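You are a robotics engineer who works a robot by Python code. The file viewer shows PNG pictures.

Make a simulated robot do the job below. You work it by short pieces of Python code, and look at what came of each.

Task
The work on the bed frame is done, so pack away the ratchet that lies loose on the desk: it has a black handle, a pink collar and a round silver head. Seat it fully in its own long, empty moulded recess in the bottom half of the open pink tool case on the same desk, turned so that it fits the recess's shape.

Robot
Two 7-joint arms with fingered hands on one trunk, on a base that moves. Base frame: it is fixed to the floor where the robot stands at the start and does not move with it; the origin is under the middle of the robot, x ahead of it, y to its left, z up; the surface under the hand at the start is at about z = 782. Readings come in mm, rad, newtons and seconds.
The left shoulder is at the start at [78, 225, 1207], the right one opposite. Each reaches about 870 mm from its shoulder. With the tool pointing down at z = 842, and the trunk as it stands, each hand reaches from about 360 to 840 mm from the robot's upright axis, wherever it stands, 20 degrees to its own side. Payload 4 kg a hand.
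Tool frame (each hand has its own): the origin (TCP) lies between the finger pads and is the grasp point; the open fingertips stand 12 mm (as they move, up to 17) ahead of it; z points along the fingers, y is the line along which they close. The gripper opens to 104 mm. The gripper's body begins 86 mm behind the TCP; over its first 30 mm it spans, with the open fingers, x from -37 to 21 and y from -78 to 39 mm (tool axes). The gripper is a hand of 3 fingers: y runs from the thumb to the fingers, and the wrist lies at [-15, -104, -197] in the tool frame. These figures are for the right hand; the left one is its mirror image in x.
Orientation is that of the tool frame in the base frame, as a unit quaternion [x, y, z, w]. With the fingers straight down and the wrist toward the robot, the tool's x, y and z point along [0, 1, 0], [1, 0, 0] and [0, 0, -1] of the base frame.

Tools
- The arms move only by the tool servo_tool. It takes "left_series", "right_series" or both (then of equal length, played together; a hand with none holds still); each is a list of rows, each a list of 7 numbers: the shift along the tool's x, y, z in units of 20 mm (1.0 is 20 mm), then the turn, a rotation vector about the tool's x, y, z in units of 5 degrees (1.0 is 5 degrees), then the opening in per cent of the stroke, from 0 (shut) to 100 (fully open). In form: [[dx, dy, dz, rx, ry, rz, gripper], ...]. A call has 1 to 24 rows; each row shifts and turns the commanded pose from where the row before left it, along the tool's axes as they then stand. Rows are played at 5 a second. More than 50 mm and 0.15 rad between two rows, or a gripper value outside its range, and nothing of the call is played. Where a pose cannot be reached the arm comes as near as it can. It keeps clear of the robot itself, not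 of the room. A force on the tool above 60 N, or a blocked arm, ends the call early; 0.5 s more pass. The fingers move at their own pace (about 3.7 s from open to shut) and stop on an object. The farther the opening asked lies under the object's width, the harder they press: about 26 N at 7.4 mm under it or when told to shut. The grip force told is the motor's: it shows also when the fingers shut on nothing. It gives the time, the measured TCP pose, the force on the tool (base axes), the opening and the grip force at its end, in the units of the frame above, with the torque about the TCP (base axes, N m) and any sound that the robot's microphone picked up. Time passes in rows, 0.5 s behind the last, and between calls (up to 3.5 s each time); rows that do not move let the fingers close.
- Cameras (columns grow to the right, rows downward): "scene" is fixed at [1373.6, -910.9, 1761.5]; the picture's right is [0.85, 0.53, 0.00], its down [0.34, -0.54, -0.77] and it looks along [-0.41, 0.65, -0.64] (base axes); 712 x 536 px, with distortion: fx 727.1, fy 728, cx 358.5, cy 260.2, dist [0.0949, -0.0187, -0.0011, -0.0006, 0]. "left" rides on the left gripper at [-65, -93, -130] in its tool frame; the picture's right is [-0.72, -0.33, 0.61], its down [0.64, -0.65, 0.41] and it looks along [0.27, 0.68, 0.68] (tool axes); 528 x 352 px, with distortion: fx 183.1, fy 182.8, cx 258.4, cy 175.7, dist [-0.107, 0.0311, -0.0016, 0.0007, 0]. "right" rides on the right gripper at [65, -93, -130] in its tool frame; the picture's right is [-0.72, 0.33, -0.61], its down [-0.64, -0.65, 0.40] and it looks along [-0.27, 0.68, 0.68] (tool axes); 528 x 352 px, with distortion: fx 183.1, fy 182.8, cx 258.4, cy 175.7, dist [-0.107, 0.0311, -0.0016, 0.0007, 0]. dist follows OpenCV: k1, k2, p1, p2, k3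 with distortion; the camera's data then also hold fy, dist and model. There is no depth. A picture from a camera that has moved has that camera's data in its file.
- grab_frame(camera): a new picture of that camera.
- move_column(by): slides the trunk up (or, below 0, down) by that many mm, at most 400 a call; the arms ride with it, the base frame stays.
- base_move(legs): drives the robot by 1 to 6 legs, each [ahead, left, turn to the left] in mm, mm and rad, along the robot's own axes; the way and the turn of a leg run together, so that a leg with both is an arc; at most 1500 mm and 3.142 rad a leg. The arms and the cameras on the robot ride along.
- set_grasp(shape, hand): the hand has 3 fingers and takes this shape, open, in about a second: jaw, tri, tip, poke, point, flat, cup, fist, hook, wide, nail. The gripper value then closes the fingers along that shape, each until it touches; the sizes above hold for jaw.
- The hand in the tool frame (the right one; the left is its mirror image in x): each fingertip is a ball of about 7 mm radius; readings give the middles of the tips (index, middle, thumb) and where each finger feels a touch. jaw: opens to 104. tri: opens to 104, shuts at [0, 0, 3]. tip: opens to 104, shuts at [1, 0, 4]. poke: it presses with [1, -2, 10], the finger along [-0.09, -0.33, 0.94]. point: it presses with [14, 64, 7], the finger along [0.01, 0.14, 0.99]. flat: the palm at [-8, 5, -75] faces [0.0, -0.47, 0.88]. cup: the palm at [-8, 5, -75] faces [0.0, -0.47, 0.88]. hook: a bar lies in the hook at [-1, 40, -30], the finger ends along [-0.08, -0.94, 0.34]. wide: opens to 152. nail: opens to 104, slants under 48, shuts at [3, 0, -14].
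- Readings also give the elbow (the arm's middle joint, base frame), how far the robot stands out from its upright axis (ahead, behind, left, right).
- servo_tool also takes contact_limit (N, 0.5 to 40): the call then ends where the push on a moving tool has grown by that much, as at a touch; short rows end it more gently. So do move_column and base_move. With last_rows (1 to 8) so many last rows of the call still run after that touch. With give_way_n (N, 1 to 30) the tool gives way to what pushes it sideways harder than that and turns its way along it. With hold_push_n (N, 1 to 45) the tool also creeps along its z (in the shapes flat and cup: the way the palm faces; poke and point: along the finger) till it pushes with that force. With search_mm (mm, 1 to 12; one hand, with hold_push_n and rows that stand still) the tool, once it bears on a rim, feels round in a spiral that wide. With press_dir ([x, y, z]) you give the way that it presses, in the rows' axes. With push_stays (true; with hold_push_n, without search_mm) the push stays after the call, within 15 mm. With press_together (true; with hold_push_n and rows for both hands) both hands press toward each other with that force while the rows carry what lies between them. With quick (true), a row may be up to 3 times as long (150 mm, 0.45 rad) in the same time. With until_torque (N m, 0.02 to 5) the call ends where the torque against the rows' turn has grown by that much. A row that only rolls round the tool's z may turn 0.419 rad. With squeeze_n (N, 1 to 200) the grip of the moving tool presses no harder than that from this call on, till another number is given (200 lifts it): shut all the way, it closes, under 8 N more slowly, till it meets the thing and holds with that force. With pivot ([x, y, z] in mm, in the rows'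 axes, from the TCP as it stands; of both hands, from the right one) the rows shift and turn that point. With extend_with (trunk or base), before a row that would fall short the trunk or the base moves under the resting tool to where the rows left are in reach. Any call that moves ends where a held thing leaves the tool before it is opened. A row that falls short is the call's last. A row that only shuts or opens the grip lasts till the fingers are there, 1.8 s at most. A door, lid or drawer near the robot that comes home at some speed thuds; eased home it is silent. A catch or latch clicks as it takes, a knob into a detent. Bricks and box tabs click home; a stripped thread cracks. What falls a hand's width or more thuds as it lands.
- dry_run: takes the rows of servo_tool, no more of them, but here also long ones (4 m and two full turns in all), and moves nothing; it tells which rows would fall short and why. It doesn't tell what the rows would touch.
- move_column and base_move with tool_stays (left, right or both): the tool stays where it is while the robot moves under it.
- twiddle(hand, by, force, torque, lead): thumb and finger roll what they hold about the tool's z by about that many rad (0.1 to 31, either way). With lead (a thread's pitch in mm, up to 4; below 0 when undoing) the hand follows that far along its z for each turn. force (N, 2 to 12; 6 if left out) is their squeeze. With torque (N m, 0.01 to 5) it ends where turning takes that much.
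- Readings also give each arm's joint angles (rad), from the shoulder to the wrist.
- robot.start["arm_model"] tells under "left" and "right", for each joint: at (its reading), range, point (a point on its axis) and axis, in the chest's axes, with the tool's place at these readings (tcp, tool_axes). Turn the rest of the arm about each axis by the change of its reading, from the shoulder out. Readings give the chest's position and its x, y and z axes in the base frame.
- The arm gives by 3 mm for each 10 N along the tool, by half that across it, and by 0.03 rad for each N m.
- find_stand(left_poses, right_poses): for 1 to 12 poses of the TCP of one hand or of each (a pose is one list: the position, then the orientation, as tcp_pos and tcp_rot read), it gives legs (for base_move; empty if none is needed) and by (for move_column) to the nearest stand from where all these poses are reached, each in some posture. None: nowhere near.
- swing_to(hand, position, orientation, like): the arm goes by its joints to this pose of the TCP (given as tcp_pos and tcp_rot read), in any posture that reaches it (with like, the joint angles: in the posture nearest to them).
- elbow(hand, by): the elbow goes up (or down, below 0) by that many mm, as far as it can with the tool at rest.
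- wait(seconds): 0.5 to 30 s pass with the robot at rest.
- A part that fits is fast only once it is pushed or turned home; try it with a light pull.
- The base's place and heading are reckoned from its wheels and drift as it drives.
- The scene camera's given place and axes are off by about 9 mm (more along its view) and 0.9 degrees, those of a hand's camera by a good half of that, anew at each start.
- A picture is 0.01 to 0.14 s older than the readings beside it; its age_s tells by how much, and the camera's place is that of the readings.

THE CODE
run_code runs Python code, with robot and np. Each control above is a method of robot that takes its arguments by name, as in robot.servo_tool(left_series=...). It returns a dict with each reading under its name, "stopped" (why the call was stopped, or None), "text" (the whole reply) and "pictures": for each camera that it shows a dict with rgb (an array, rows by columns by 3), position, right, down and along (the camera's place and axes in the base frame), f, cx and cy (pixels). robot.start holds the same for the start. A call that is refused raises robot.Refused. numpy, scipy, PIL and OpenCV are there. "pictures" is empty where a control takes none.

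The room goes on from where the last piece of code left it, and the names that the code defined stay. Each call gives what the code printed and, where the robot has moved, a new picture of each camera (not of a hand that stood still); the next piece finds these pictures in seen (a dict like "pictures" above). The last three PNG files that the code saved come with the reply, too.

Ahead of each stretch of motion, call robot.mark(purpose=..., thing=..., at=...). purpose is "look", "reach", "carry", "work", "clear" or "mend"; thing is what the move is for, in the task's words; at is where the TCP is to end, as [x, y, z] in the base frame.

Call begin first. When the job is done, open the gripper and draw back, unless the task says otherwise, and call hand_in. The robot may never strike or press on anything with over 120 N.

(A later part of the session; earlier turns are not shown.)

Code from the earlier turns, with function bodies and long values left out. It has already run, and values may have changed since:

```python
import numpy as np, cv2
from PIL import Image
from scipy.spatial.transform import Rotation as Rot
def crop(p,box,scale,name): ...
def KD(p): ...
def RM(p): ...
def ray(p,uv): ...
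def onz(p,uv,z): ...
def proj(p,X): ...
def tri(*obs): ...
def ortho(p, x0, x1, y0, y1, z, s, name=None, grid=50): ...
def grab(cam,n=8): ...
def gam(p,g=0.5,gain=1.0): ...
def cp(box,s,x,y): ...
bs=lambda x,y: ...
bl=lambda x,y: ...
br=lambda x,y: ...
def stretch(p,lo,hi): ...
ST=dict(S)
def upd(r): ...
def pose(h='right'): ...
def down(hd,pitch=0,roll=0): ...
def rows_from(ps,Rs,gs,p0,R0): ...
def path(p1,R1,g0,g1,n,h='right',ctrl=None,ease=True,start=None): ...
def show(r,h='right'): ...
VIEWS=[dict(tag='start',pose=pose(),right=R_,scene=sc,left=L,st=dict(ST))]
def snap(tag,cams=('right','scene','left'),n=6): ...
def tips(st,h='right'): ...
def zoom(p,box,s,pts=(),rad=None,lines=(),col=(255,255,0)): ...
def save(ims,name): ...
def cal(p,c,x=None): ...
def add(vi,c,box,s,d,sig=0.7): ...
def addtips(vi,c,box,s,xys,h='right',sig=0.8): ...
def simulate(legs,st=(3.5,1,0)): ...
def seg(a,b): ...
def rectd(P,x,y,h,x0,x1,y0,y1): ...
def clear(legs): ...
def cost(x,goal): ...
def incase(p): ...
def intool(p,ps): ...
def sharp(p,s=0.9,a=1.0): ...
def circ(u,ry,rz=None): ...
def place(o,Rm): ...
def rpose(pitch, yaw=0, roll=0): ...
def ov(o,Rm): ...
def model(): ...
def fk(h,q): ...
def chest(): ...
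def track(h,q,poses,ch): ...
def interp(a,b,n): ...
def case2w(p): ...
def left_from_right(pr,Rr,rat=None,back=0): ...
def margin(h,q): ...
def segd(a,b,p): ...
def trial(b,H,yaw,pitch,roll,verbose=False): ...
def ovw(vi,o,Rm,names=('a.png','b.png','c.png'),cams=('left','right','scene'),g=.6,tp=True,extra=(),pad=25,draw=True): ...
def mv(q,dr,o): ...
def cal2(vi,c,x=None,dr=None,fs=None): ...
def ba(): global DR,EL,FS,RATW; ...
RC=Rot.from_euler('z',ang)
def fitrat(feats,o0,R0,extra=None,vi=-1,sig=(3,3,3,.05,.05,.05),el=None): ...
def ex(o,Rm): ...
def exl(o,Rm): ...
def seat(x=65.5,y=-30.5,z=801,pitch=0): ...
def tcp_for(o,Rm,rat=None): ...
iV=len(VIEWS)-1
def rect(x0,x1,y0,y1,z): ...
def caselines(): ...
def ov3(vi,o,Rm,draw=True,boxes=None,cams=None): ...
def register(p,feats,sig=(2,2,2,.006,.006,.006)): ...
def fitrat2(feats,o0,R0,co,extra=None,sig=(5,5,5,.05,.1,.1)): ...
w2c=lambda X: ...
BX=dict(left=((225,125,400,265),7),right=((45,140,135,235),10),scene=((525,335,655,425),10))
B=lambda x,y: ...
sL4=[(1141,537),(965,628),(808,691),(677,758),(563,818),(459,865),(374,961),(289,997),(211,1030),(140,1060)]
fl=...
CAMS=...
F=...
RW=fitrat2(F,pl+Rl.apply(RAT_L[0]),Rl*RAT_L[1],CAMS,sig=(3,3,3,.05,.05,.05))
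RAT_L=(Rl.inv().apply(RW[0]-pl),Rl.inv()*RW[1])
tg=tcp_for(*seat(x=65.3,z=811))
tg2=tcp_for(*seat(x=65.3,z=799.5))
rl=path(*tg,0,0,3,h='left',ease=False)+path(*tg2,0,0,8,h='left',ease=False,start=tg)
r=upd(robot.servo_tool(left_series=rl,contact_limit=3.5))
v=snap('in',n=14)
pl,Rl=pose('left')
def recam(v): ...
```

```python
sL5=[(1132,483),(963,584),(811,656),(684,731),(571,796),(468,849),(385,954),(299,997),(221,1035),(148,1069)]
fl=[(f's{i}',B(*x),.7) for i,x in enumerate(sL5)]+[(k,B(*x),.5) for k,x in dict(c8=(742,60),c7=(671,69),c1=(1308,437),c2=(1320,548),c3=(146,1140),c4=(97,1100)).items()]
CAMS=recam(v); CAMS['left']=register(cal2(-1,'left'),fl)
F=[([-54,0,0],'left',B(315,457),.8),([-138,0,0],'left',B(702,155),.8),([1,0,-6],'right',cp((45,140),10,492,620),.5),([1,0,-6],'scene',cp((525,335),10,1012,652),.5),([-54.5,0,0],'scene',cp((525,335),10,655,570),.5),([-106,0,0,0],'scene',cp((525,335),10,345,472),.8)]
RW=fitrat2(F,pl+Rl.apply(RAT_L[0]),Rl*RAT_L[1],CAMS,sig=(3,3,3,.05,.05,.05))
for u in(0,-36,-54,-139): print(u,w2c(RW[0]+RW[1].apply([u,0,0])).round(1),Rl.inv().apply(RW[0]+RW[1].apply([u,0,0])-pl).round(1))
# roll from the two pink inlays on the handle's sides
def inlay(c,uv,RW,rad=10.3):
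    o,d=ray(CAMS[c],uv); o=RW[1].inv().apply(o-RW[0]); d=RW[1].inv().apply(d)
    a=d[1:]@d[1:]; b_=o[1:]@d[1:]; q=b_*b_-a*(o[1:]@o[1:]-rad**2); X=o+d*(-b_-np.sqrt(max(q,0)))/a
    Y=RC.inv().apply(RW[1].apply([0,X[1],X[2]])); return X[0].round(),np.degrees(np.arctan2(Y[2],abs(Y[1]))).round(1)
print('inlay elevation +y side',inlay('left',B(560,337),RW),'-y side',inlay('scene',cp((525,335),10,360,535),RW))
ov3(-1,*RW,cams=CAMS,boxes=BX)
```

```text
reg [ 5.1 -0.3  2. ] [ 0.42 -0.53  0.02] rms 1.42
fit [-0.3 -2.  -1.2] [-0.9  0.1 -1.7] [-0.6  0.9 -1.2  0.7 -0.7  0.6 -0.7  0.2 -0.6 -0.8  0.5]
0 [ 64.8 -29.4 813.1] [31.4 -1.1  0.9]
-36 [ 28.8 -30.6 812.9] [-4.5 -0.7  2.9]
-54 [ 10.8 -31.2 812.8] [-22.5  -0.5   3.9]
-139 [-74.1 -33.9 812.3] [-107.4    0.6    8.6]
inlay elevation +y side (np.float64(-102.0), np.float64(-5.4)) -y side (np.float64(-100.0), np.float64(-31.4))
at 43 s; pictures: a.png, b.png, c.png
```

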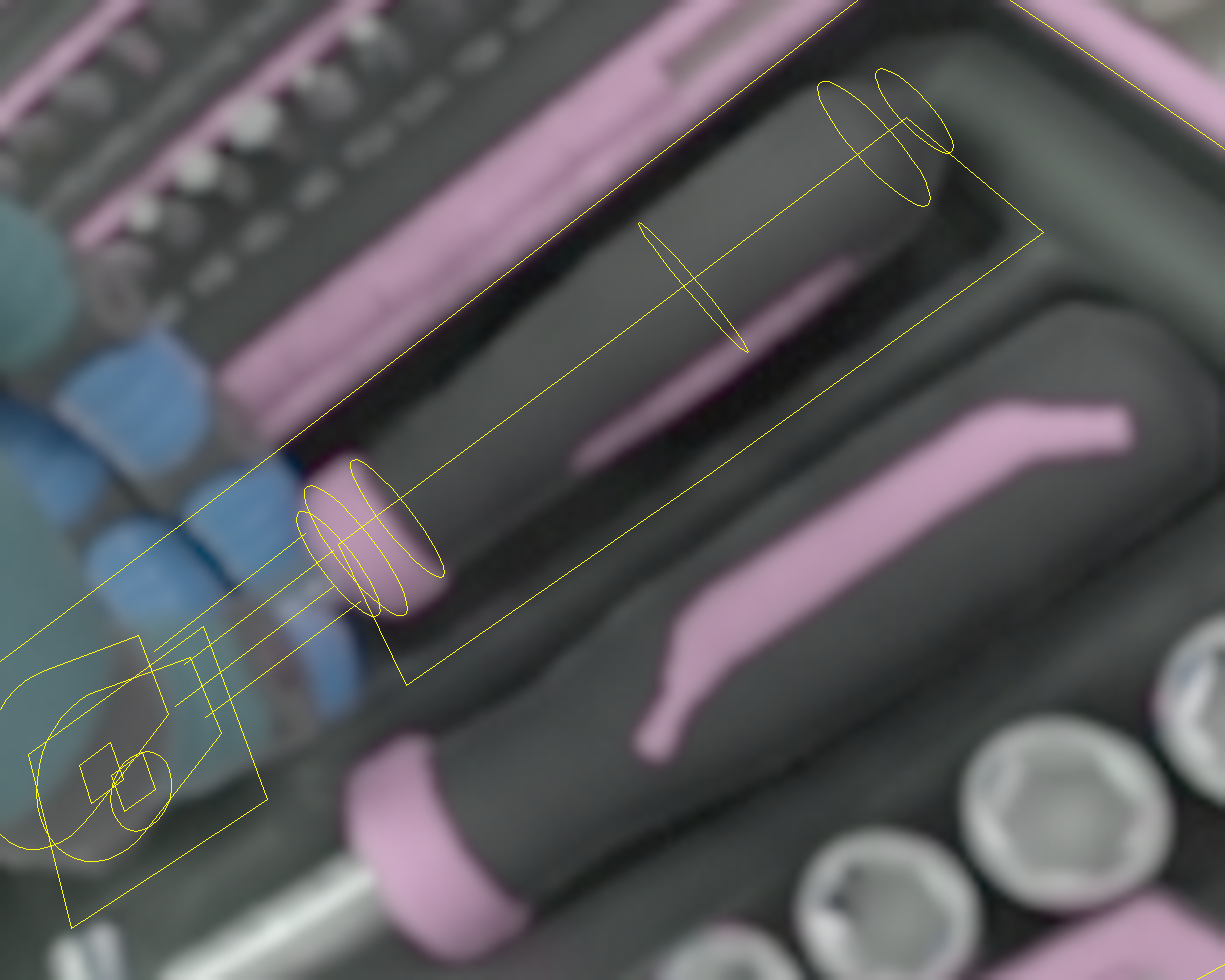

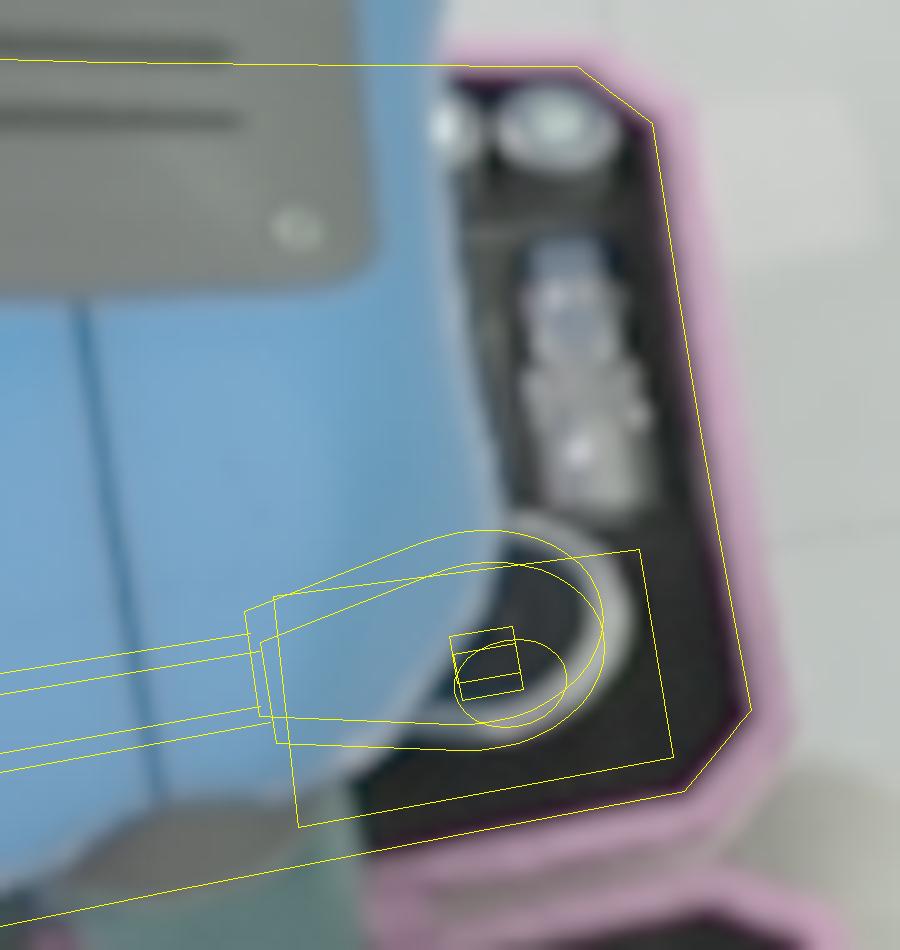

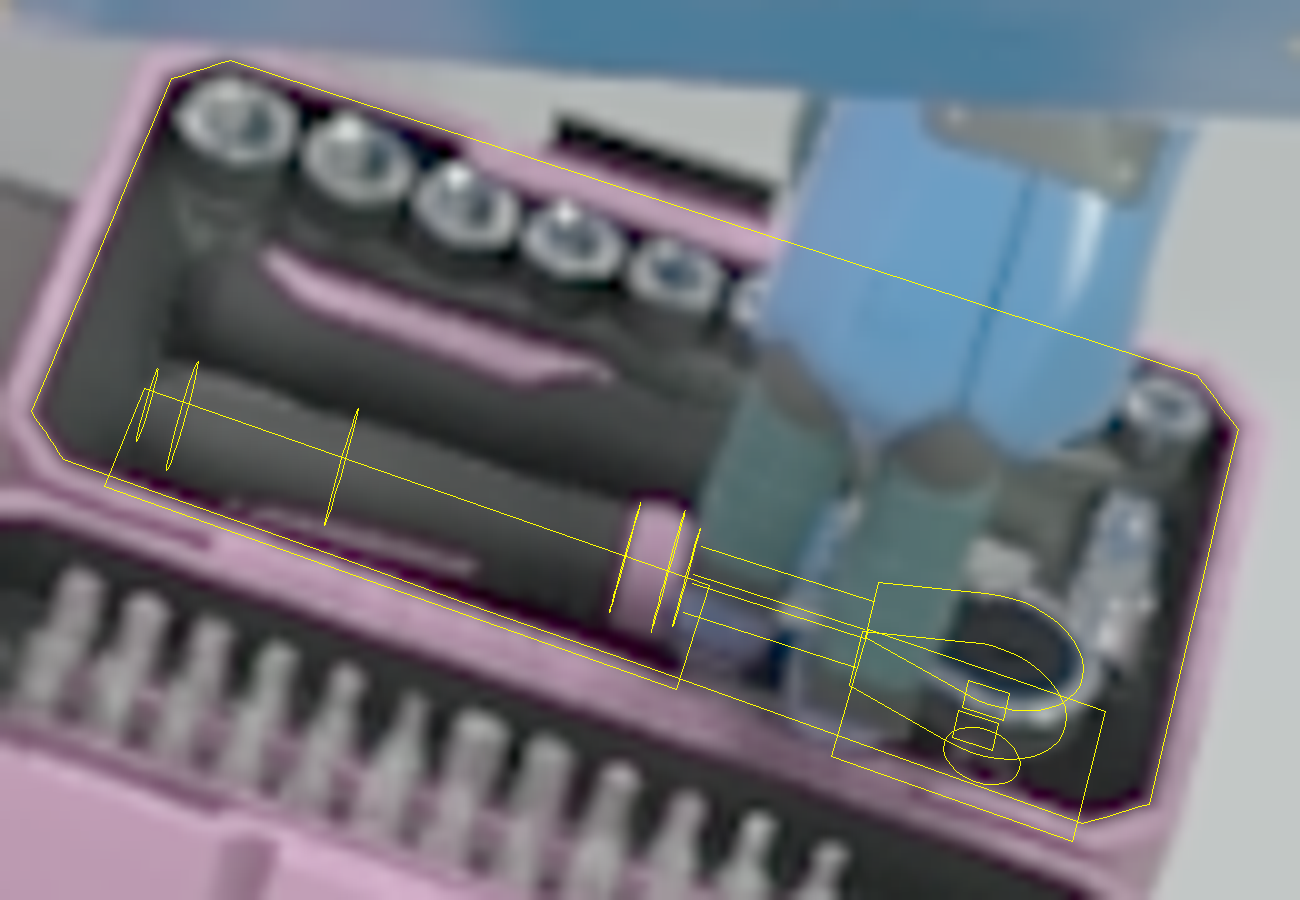

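```python
ims=[]
for vi,z in((iV,853.4),(-2,821.8),(-1,819.1)):
    w_=VIEWS[vi]; row=[]
    for c in('right','scene'):
        q={**CAMS[c],'avg':w_[c]['avg']}; row.append(ortho(gam(incase(q),.5),40,90,-50,-10,z,10,None,5))
    ims.append(np.hstack(row))
Image.fromarray(np.vstack(ims)).save('a.png')
```

```text
at 43 s; pictures: a.png
```

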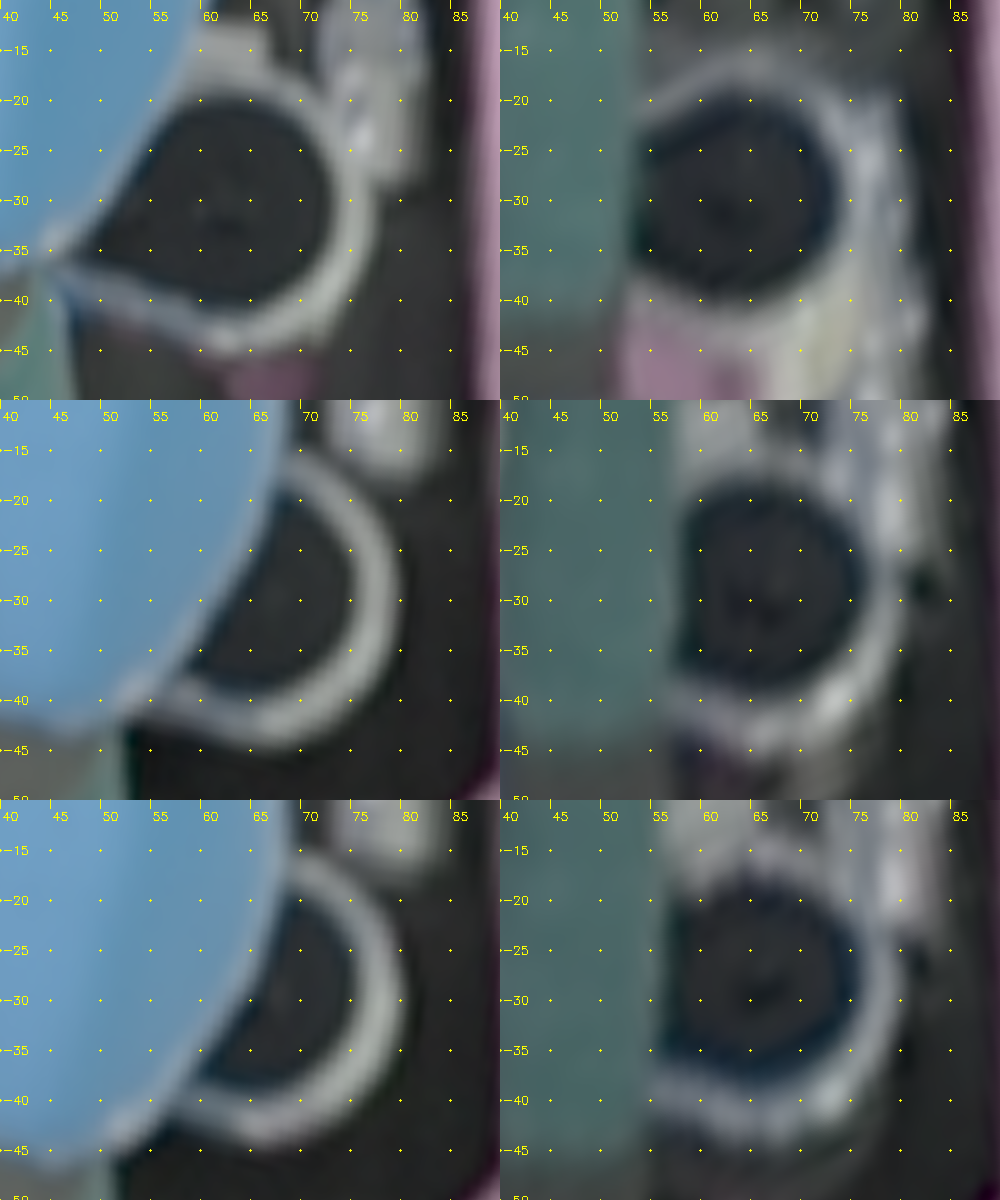

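```python
RAT_L=(Rl.inv().apply(RW[0]-pl),Rl.inv()*RW[1])
def seat2(x,y,z,pitch,roll,yaw=0): return case2w([x,y,z]),RC*Rot.from_euler('ZYX',[yaw,pitch,180+roll],degrees=True)
tg=tcp_for(*seat2(65.8,-29.6,812.8,-2,-7,0.3)); tg2=tcp_for(*seat2(65.8,-29.6,805.5,-2,-7,0.3)); print(pl,tg[0],tg2[0],np.degrees((Rl.inv()*tg[1]).as_rotvec()))
rl=path(*tg,0,0,4,h='left',ease=False)+path(*tg2,0,0,7,h='left',ease=False,start=tg)
r=upd(robot.servo_tool(left_series=rl,contact_limit=3)); show(r,'left')
v=snap('in2',n=14)
pl,Rl=pose('left'); print(w2c(pl+Rl.apply(RAT_L[0])),w2c(tips(ST,'left')))
ov3(-1,pl+Rl.apply(RAT_L[0]),Rl*RAT_L[1],cams=recam(v),boxes=BX)
save(zoom(gam(v['left'],.45),(215,110,500,352),5),'a.png')
```

```text
[1296.3  -17.3  815.5] [1297.11160415  -16.25654342  814.36994106] [1297.11160415  -16.25654342  807.06994106] [-5.44554704  1.67571818  1.93701172]
stopped stopped in row 9 (left hand): the force on the tool changed by as much as was asked; the commanded pose now lies on the row's line, as far along as the tool got
clock: 44.9
left_tcp_pos: [1296.5, -15.9, 814.3]
left_tcp_rot: [0.998, 0.049, -0.009, 0.047]
left_contact_force: [-0.2, 0.7, 1.8]
left_torque: [-0.05, -0.06, 0.01]
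left_finger_gap: 7.7
left_gripper_force: 20.0
left_shape: jaw
left_fingertips: [[-7.1, 8.0, 2.6], [11.5, 10.1, 2.3], [-1.4, -10.6, 2.1]]
left_touch: [[-7.3, 3.9, 3.8], [10.9, 10.7, 2.5], [-1.6, -4.0, 2.7]]
left_joint angles: [1.138, 0.293, -1.443, 1.48, 0.97, -0.628, 0.314]
left_elbow: [1303.7, 417.7, 1085.0]
left joints allow a turn about the tool's z of: [0.175, -1.745]
trunk travel left (down, up): [-621.0, 319.0]
robot x, y, heading: [881.5, 285.5, -0.23]
stands out: [693.0, 343.0, 303.0, 512.0]
chest position: [883.9, 281.6, 1205.6]
chest axes: [[0.9739, -0.227, -0.0026], [0.227, 0.9739, 0.0012], [0.0023, -0.0017, 1.0]]
stopped in row 9 (left hand): the force on the tool changed by as much as was asked; the commanded pose now lies on the row's line, as far along as the tool got
[ 65.22429403 -29.13341266 812.63145752] [[ 26.60700364 -37.94660561 812.6149591 ]
 [ 45.18994412 -40.21129708 812.68909308]
 [ 32.4788018  -19.44316196 811.25681351]]
at 45 s; pictures: scene, left, b.png, c.png, a.png
```

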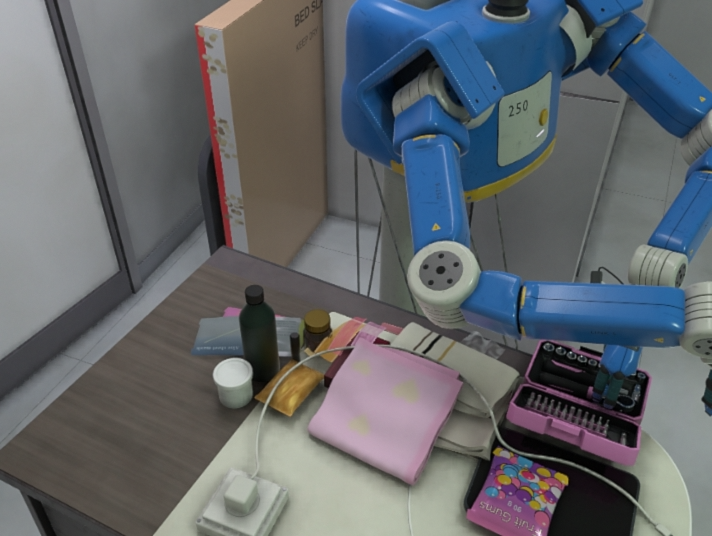

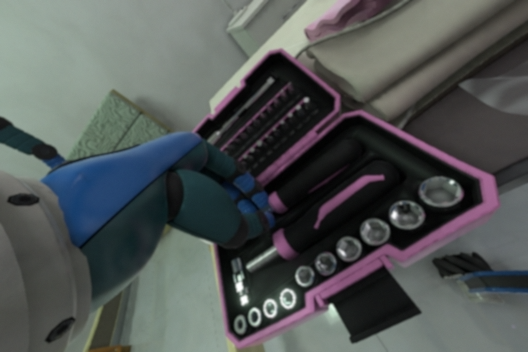

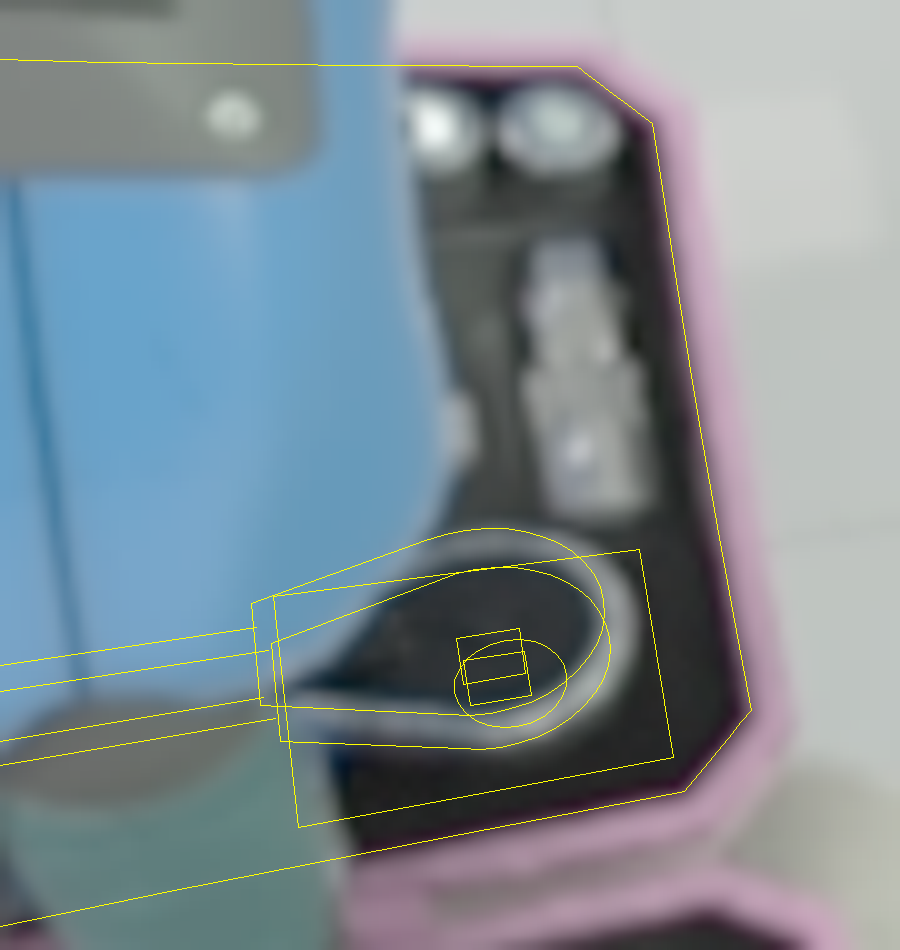

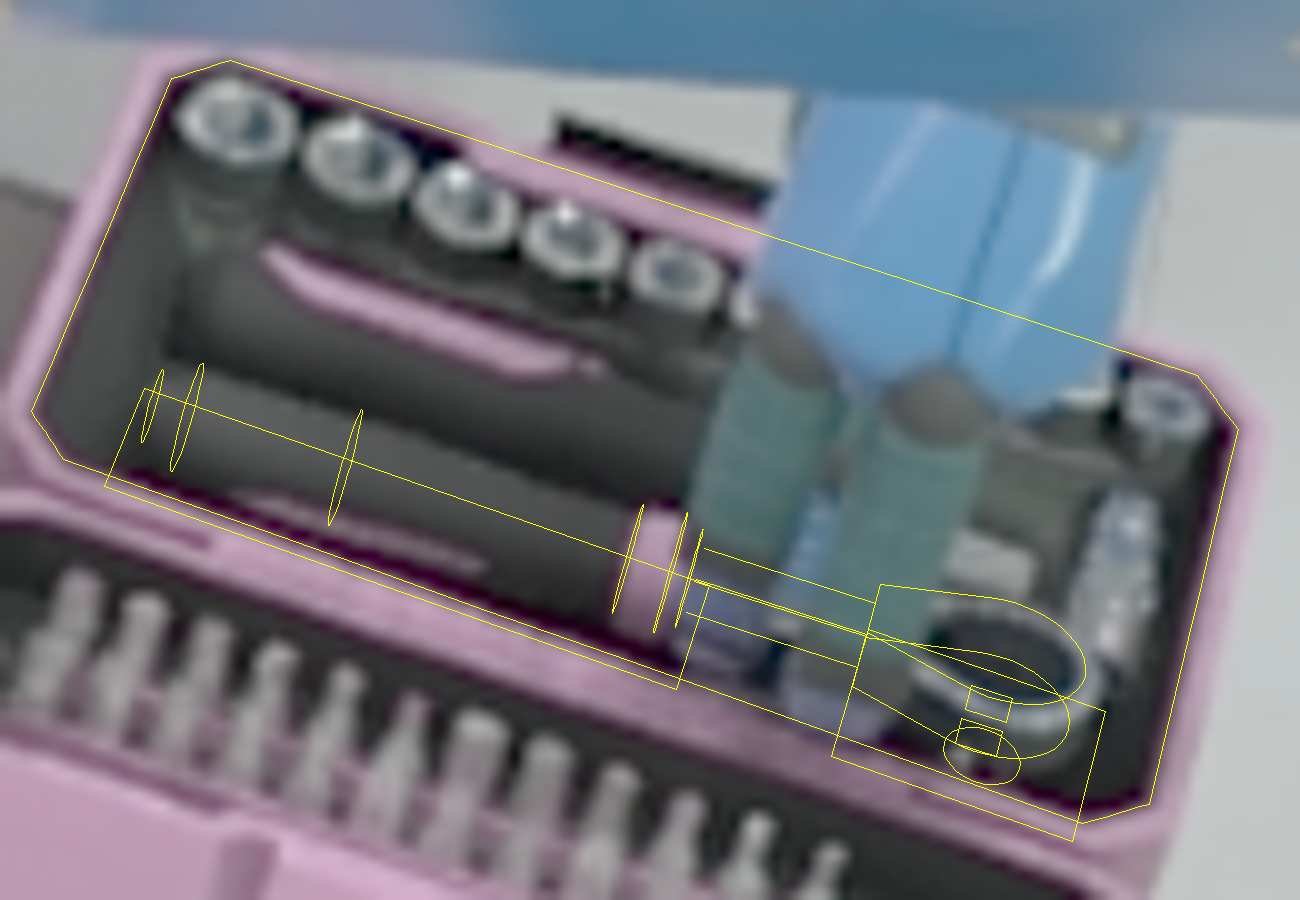

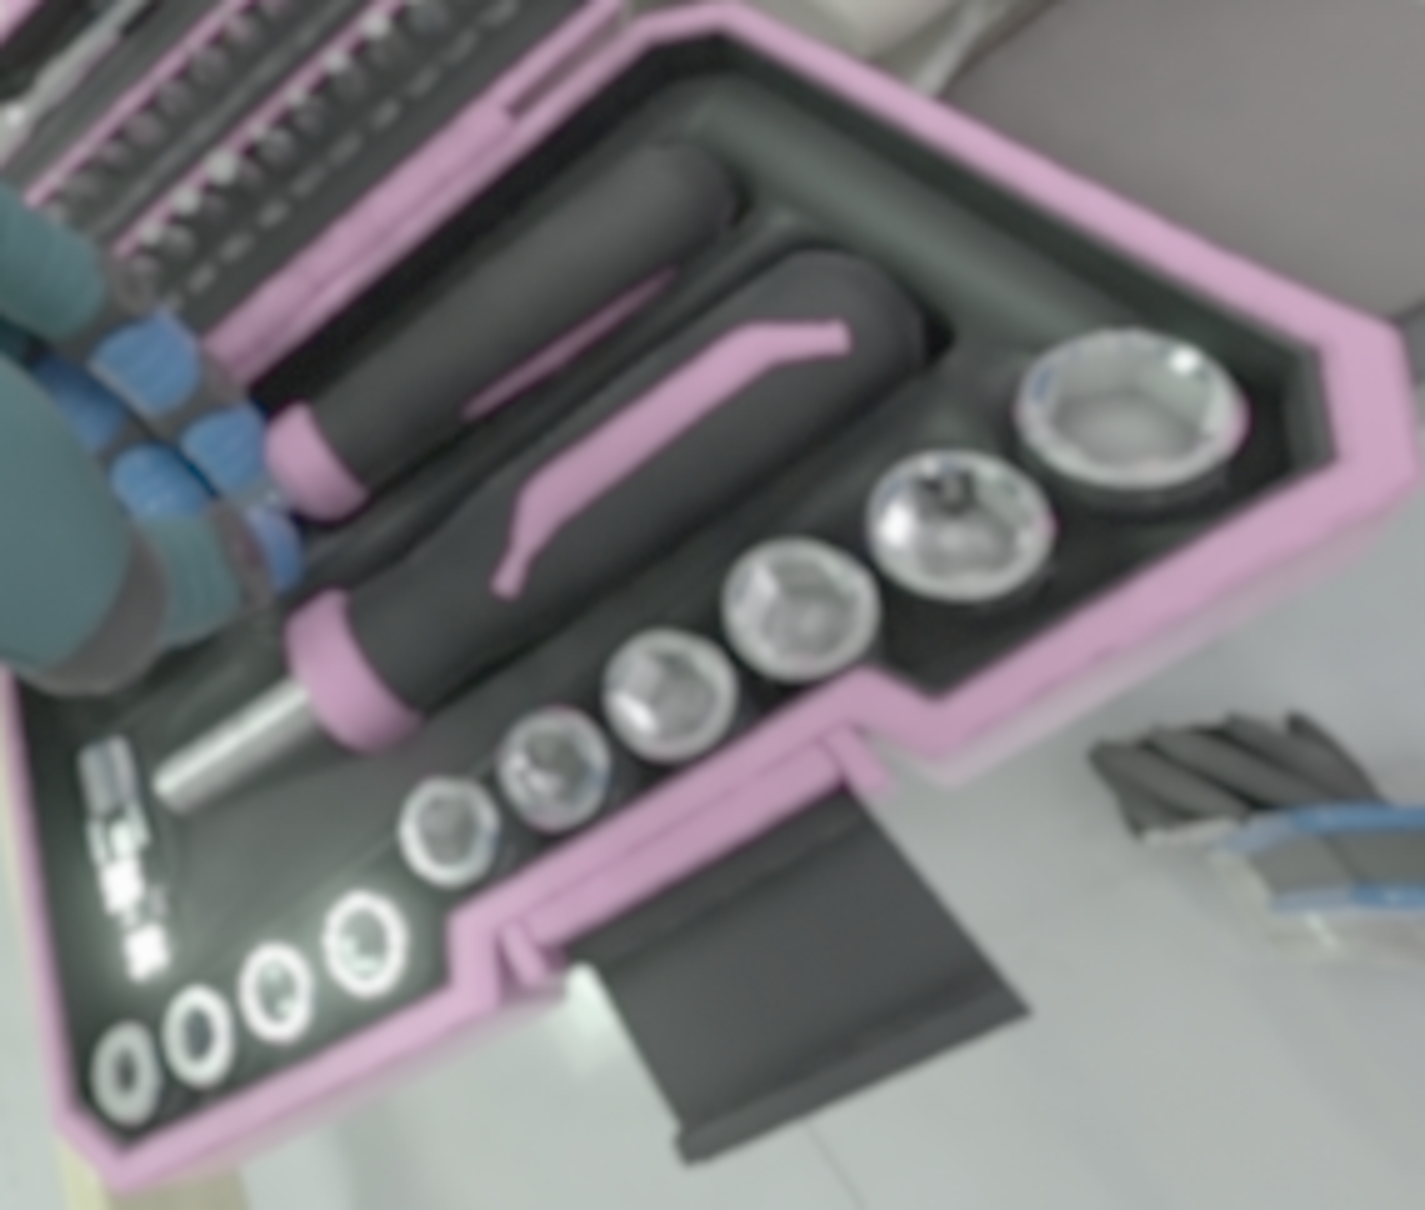

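```python
sL6=[(1130,408),(960,524),(800,610),(669,693),(554,768),(448,831),(365,943),(276,991),(198,1034),(127,1072)]
fl=[(f's{i}',B(*x),.7) for i,x in enumerate(sL6)]+[(k,B(*x),.5) for k,x in dict(c8=(720,30),c7=(645,46),c1=(1320,347),c2=(1337,457),c3=(122,1153),c4=(78,1110)).items()]
CAMS=recam(v); CAMS['left']=register(cal2(-1,'left'),fl)
fr=[(k,cp((45,140),10,*x),.5) for k,x in dict(s9=(558,130),c3=(582,71),c4=(652,125),c5=(749,715),c6=(690,790)).items()]
CAMS['right']=register(CAMS['right'],fr,(1,1,1,.002,.002,.002))
F=[([-54,0,0],'left',B(313,461),.8),([-138,0,0],'left',B(720,170),.8),([0,0,-6],'right',cp((45,140),10,500,632),.5),([0,0,-6],'scene',cp((525,335),10,1005,660),.5),([-54.5,0,0],'scene',cp((525,335),10,653,576),.5),([-106,0,0,0],'scene',cp((525,335),10,345,474),.8)]
RW=fitrat2(F,pl+Rl.apply(RAT_L[0]),Rl*RAT_L[1],CAMS,sig=(3,3,3,.05,.05,.05))
for m in([0,0,0],[0,0,13.5],[-54,0,0],[-139,0,0]): print(m,w2c(RW[0]+RW[1].apply(m)).round(1))
zt=w2c(RW[0])[2]+6
save([ortho(gam(incase(CAMS[c]),.5),0,90,-55,-10,zt,8,None,5) for c in('right','scene')],'b.png')
save(zoom(gam(CAMS['left'],.45),*BX['left'],lines=place(*RW)+caselines()),'a.png')
```

```text
reg [3.5 1.1 0.7] [ 0.26 -0.55  0.13] rms 1.61
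reg [-0.  -0.3 -0.3] [ 0.02 -0.02  0.  ] rms 0.55
fit [0.3 1.6 1.1] [-0.9  0.3  2.2] [-0.1  1.4 -2.1  1.  -2.1  0.7 -0.5  0.2  0.6 -0.7  0.9]
[0, 0, 0] [ 65.5 -30.8 811.7]
[0, 0, 13.5] [ 66.  -32.6 798.3]
[-54, 0, 0] [ 11.6 -29.2 809.4]
[-139, 0, 0] [-73.3 -26.5 805.8]
at 45 s; pictures: b.png, a.png
```

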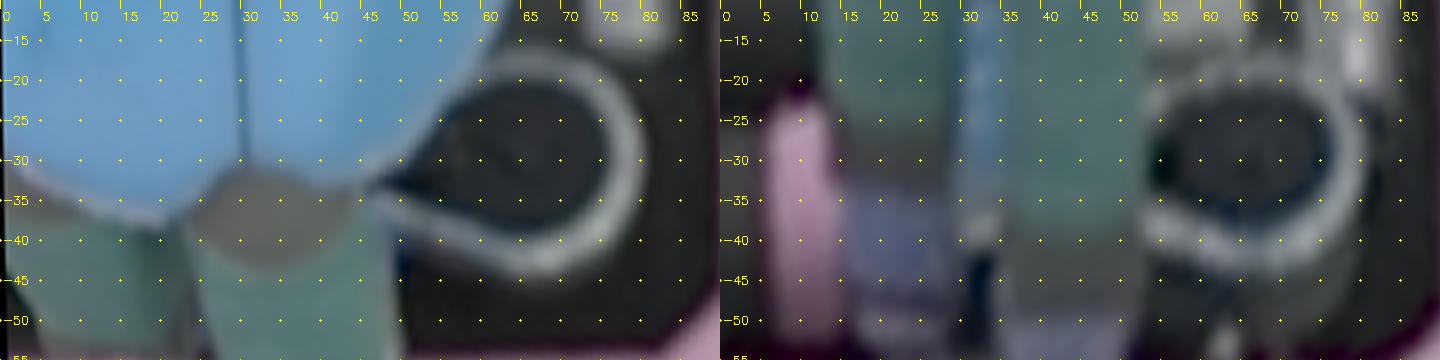

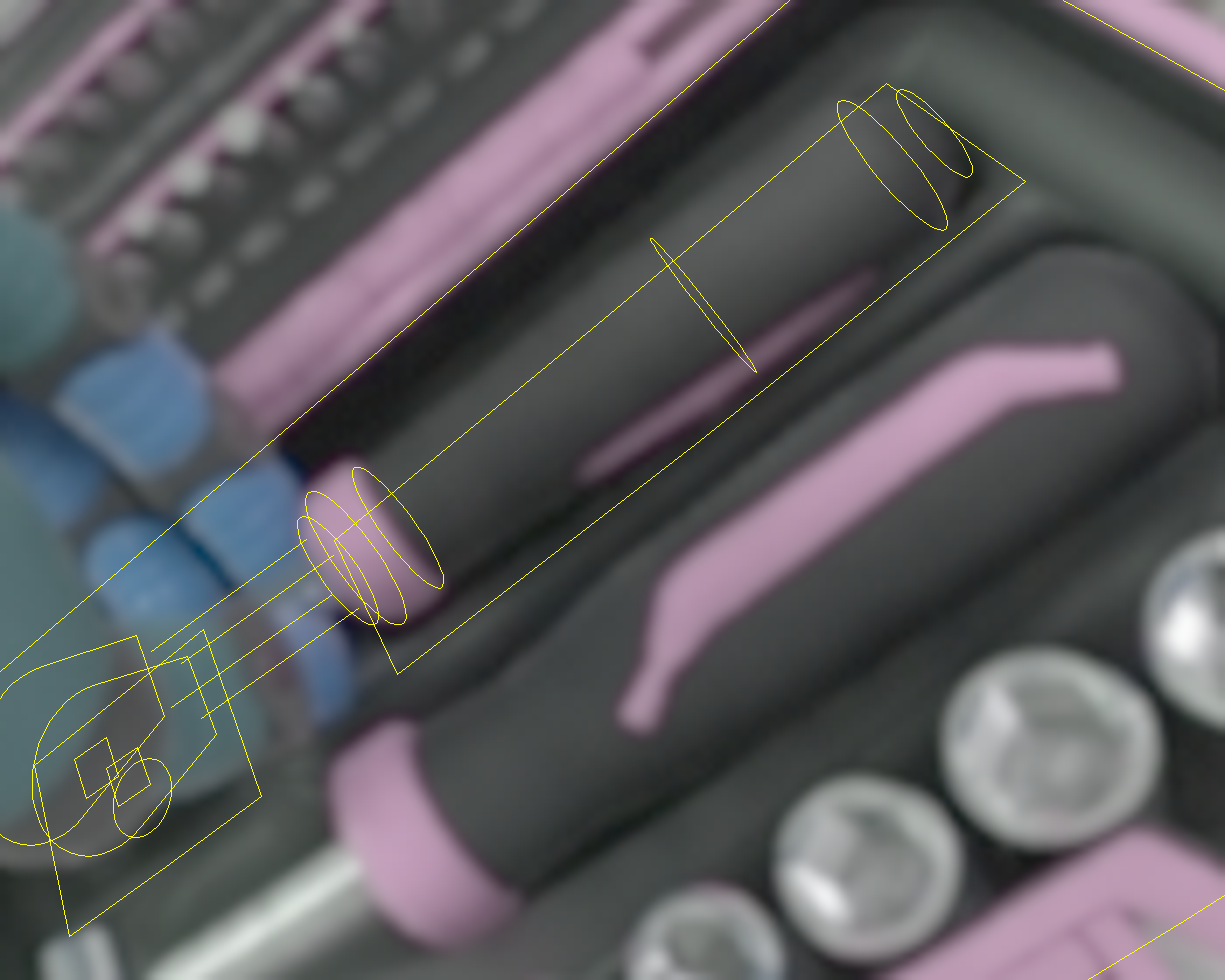

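```python
RAT_L=(Rl.inv().apply(RW[0]-pl),Rl.inv()*RW[1])
piv=RW[0]+RW[1].apply([-34,0,0]); dR=RC*Rot.from_euler('ZYX',[1.5,0,6],degrees=True)*RC.inv()
tg=(piv+dR.apply(pl-piv)+RC.apply([0.3,0,0.8]),dR*Rl)
r=upd(robot.servo_tool(left_series=path(*tg,0,0,4,h='left',ease=False))); show(r,'left')
v=snap('in3',n=14)
pl,Rl=pose('left'); print(w2c(pl+Rl.apply(RAT_L[0])),w2c(tips(ST,'left')))
CAMS=recam(v); RW=(pl+Rl.apply(RAT_L[0]),Rl*RAT_L[1]); zt=w2c(RW[0])[2]+6
save([ortho(gam(incase(CAMS[c]),.5),0,90,-55,-10,zt,8,None,5) for c in('right','scene')],'b.png')
save(zoom(gam(CAMS['left'],.45),*BX['left'],lines=place(*RW)+caselines()),'a.png')
save(zoom(gam(CAMS['scene'],.45),*BX['scene'],lines=place(*RW)+caselines()),'c.png')
```

```text
stopped None
clock: 45.9
left_tcp_pos: [1296.4, -16.7, 815.5]
left_tcp_rot: [0.998, 0.062, -0.012, -0.006]
left_contact_force: [-0.6, 0.7, 2.6]
left_torque: [-0.09, -0.1, 0.04]
left_finger_gap: 7.8
left_gripper_force: 19.7
left_shape: jaw
left_fingertips: [[-6.9, 8.2, 3.6], [11.2, 10.0, 2.6], [-1.4, -10.6, 2.1]]
left_touch: [[-7.6, 4.1, 4.4], [10.7, 10.5, 2.5], [-0.9, -4.7, 3.3]]
left_joint angles: [1.192, 0.248, -1.45, 1.438, 1.033, -0.737, 0.333]
left_elbow: [1303.7, 400.3, 1094.9]
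left joints allow a turn about the tool's z of: [1.222, -1.745]
trunk travel left (down, up): [-621.0, 319.0]
robot x, y, heading: [881.5, 285.5, -0.23]
stands out: [693.0, 343.0, 303.0, 512.0]
chest position: [883.8, 281.4, 1205.6]
chest axes: [[0.9739, -0.227, -0.0025], [0.227, 0.9739, 0.0013], [0.0021, -0.0019, 1.0]]
[ 65.36507194 -30.56156137 812.80697578] [[ 26.79963346 -38.8659239  811.95102497]
 [ 44.94460153 -40.38306509 812.50637742]
 [ 32.03139069 -19.99986177 813.57596067]]
at 46 s; pictures: scene, left, b.png, a.png, c.png
```

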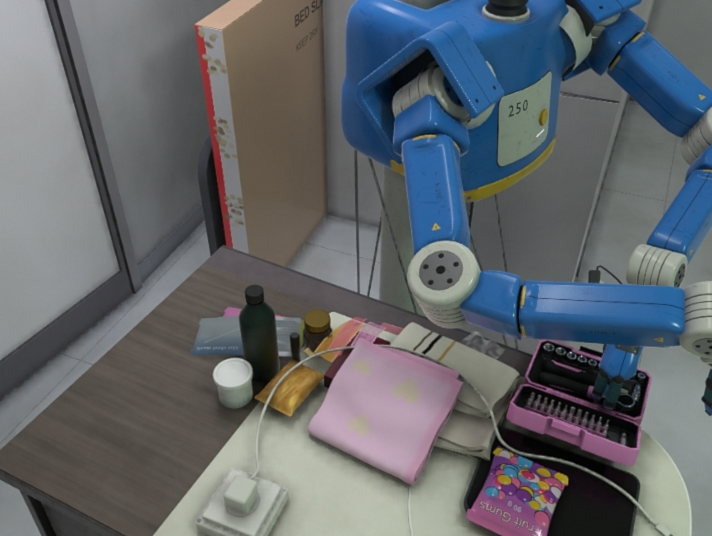

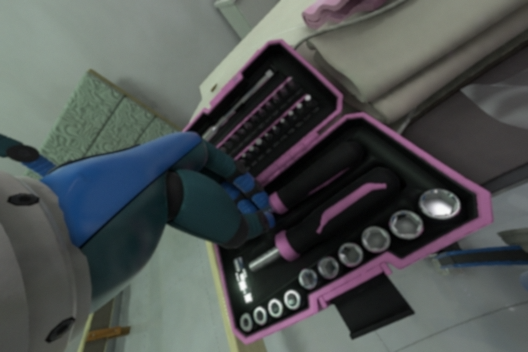

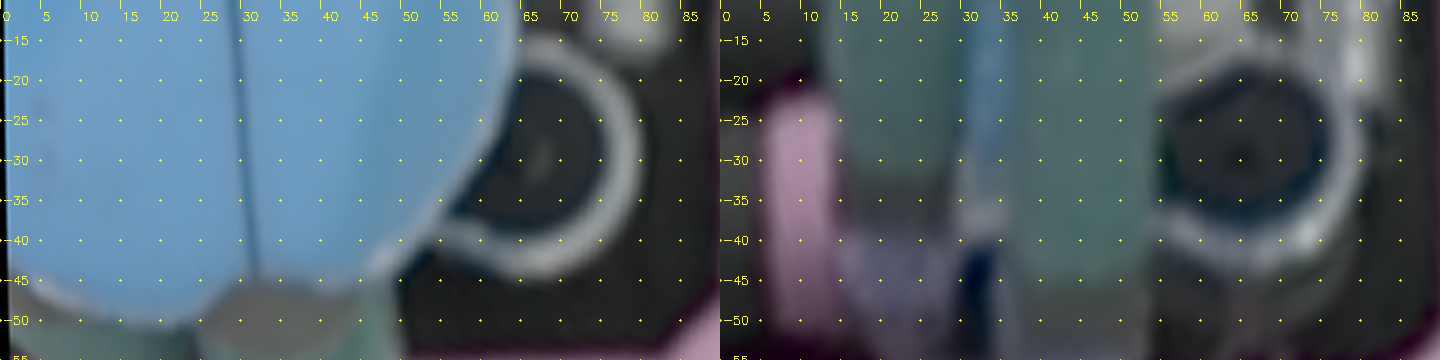

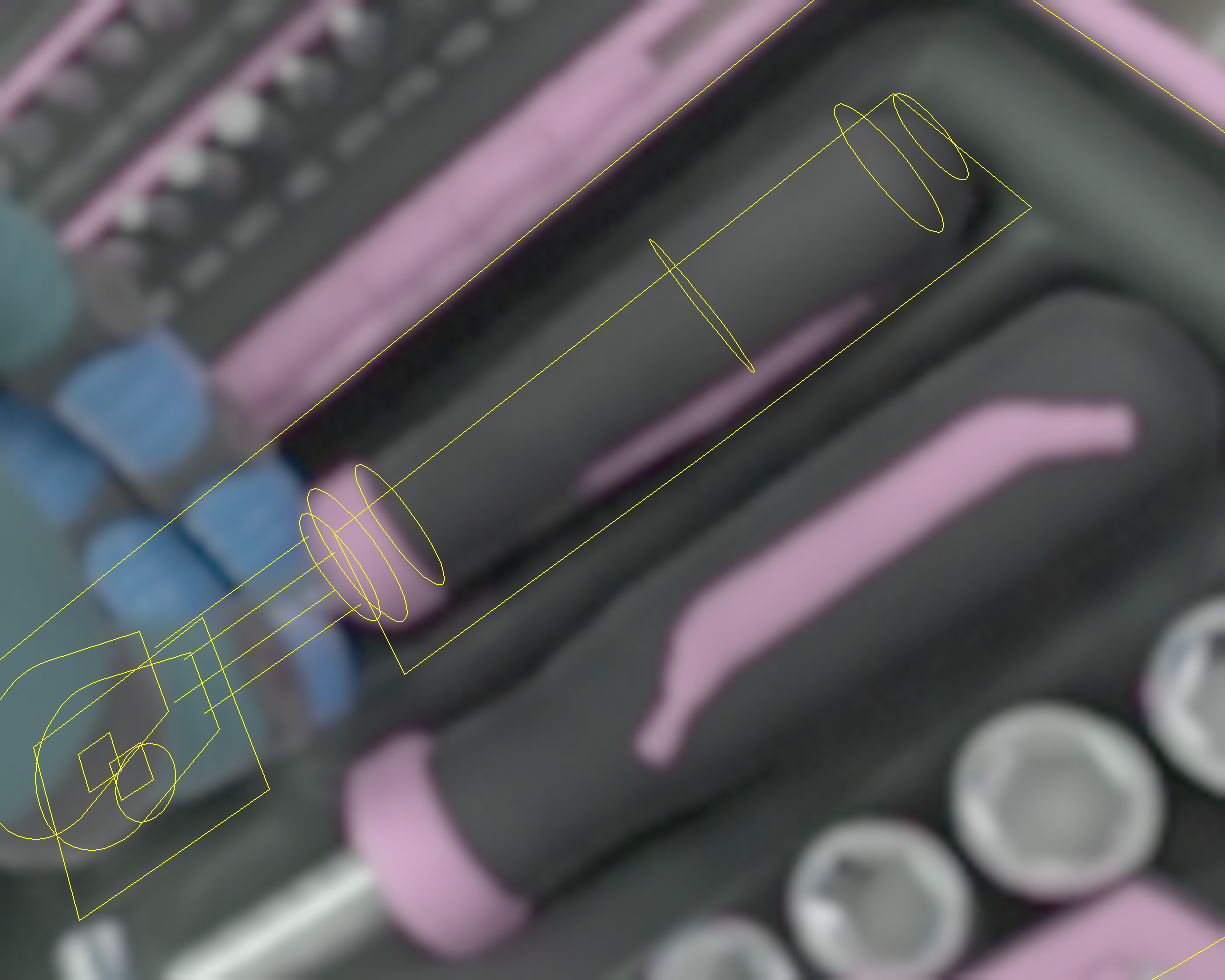

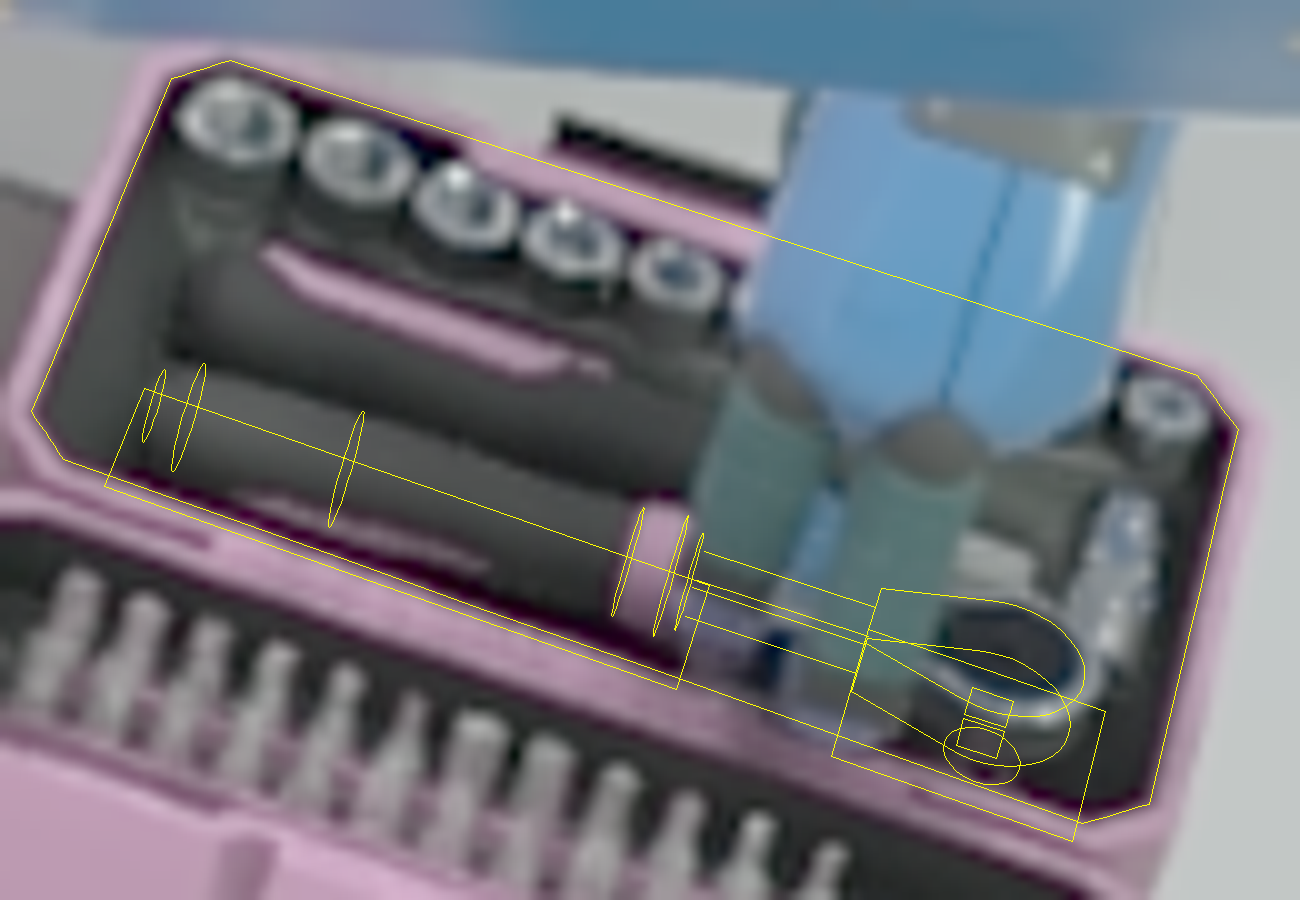

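```python
robot.mark(purpose='clear',thing='ratchet',at=pl.tolist())
r=upd(robot.servo_tool(left_series=[[0,0,0,0,0,0,12],[0,0,0,0,0,0,12],[0,0,0,0,0,0,12]])); show(r,'left')
v=snap('rel',n=14)
pl,Rl=pose('left'); print(w2c(tips(ST,'left')))
CAMS=recam(v); RW=seat(x=66,z=801); zt=807
save([ortho(gam(incase(CAMS[c]),.5),0,90,-55,-10,zt,8,None,5) for c in('right','scene')],'b.png')
save(zoom(gam(CAMS['left'],.45),*BX['left'],lines=place(*RW)+caselines()),'a.png')
save(zoom(gam(CAMS['scene'],.45),*BX['scene'],lines=place(*RW)+caselines()),'c.png')
```

```text
stopped None
clock: 47.2
left_tcp_pos: [1296.4, -15.6, 815.1]
left_tcp_rot: [0.998, 0.063, -0.012, -0.008]
left_contact_force: [-0.2, 1.0, 2.0]
left_mean force: [-0.35, 0.65, 2.76]
left_torque: [-0.07, -0.06, 0.03]
left_finger_gap: 12.7
left_gripper_force: 0.0
left_shape: jaw
left_fingertips: [[-6.9, 10.0, 2.7], [11.5, 11.5, 2.2], [0.1, -12.3, 1.5]]
left_touch: [-, [10.9, 24.6, 0.4], -]
left_joint angles: [1.194, 0.248, -1.45, 1.436, 1.035, -0.74, 0.333]
left_elbow: [1303.7, 400.3, 1094.9]
left joints allow a turn about the tool's z of: [1.222, -1.745]
trunk travel left (down, up): [-621.0, 319.0]
robot x, y, heading: [881.5, 285.5, -0.23]
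stands out: [693.0, 343.0, 303.0, 511.0]
chest position: [883.8, 281.8, 1205.6]
chest axes: [[0.9739, -0.227, -0.0024], [0.227, 0.9739, 0.001], [0.0021, -0.0016, 1.0]]
[[ 26.98818015 -39.58610663 812.38463958]
 [ 45.41881413 -40.75618378 812.43612316]
 [ 33.6123401  -17.18500289 813.81329499]]
at 47 s; pictures: scene, left, b.png, a.png, c.png
```

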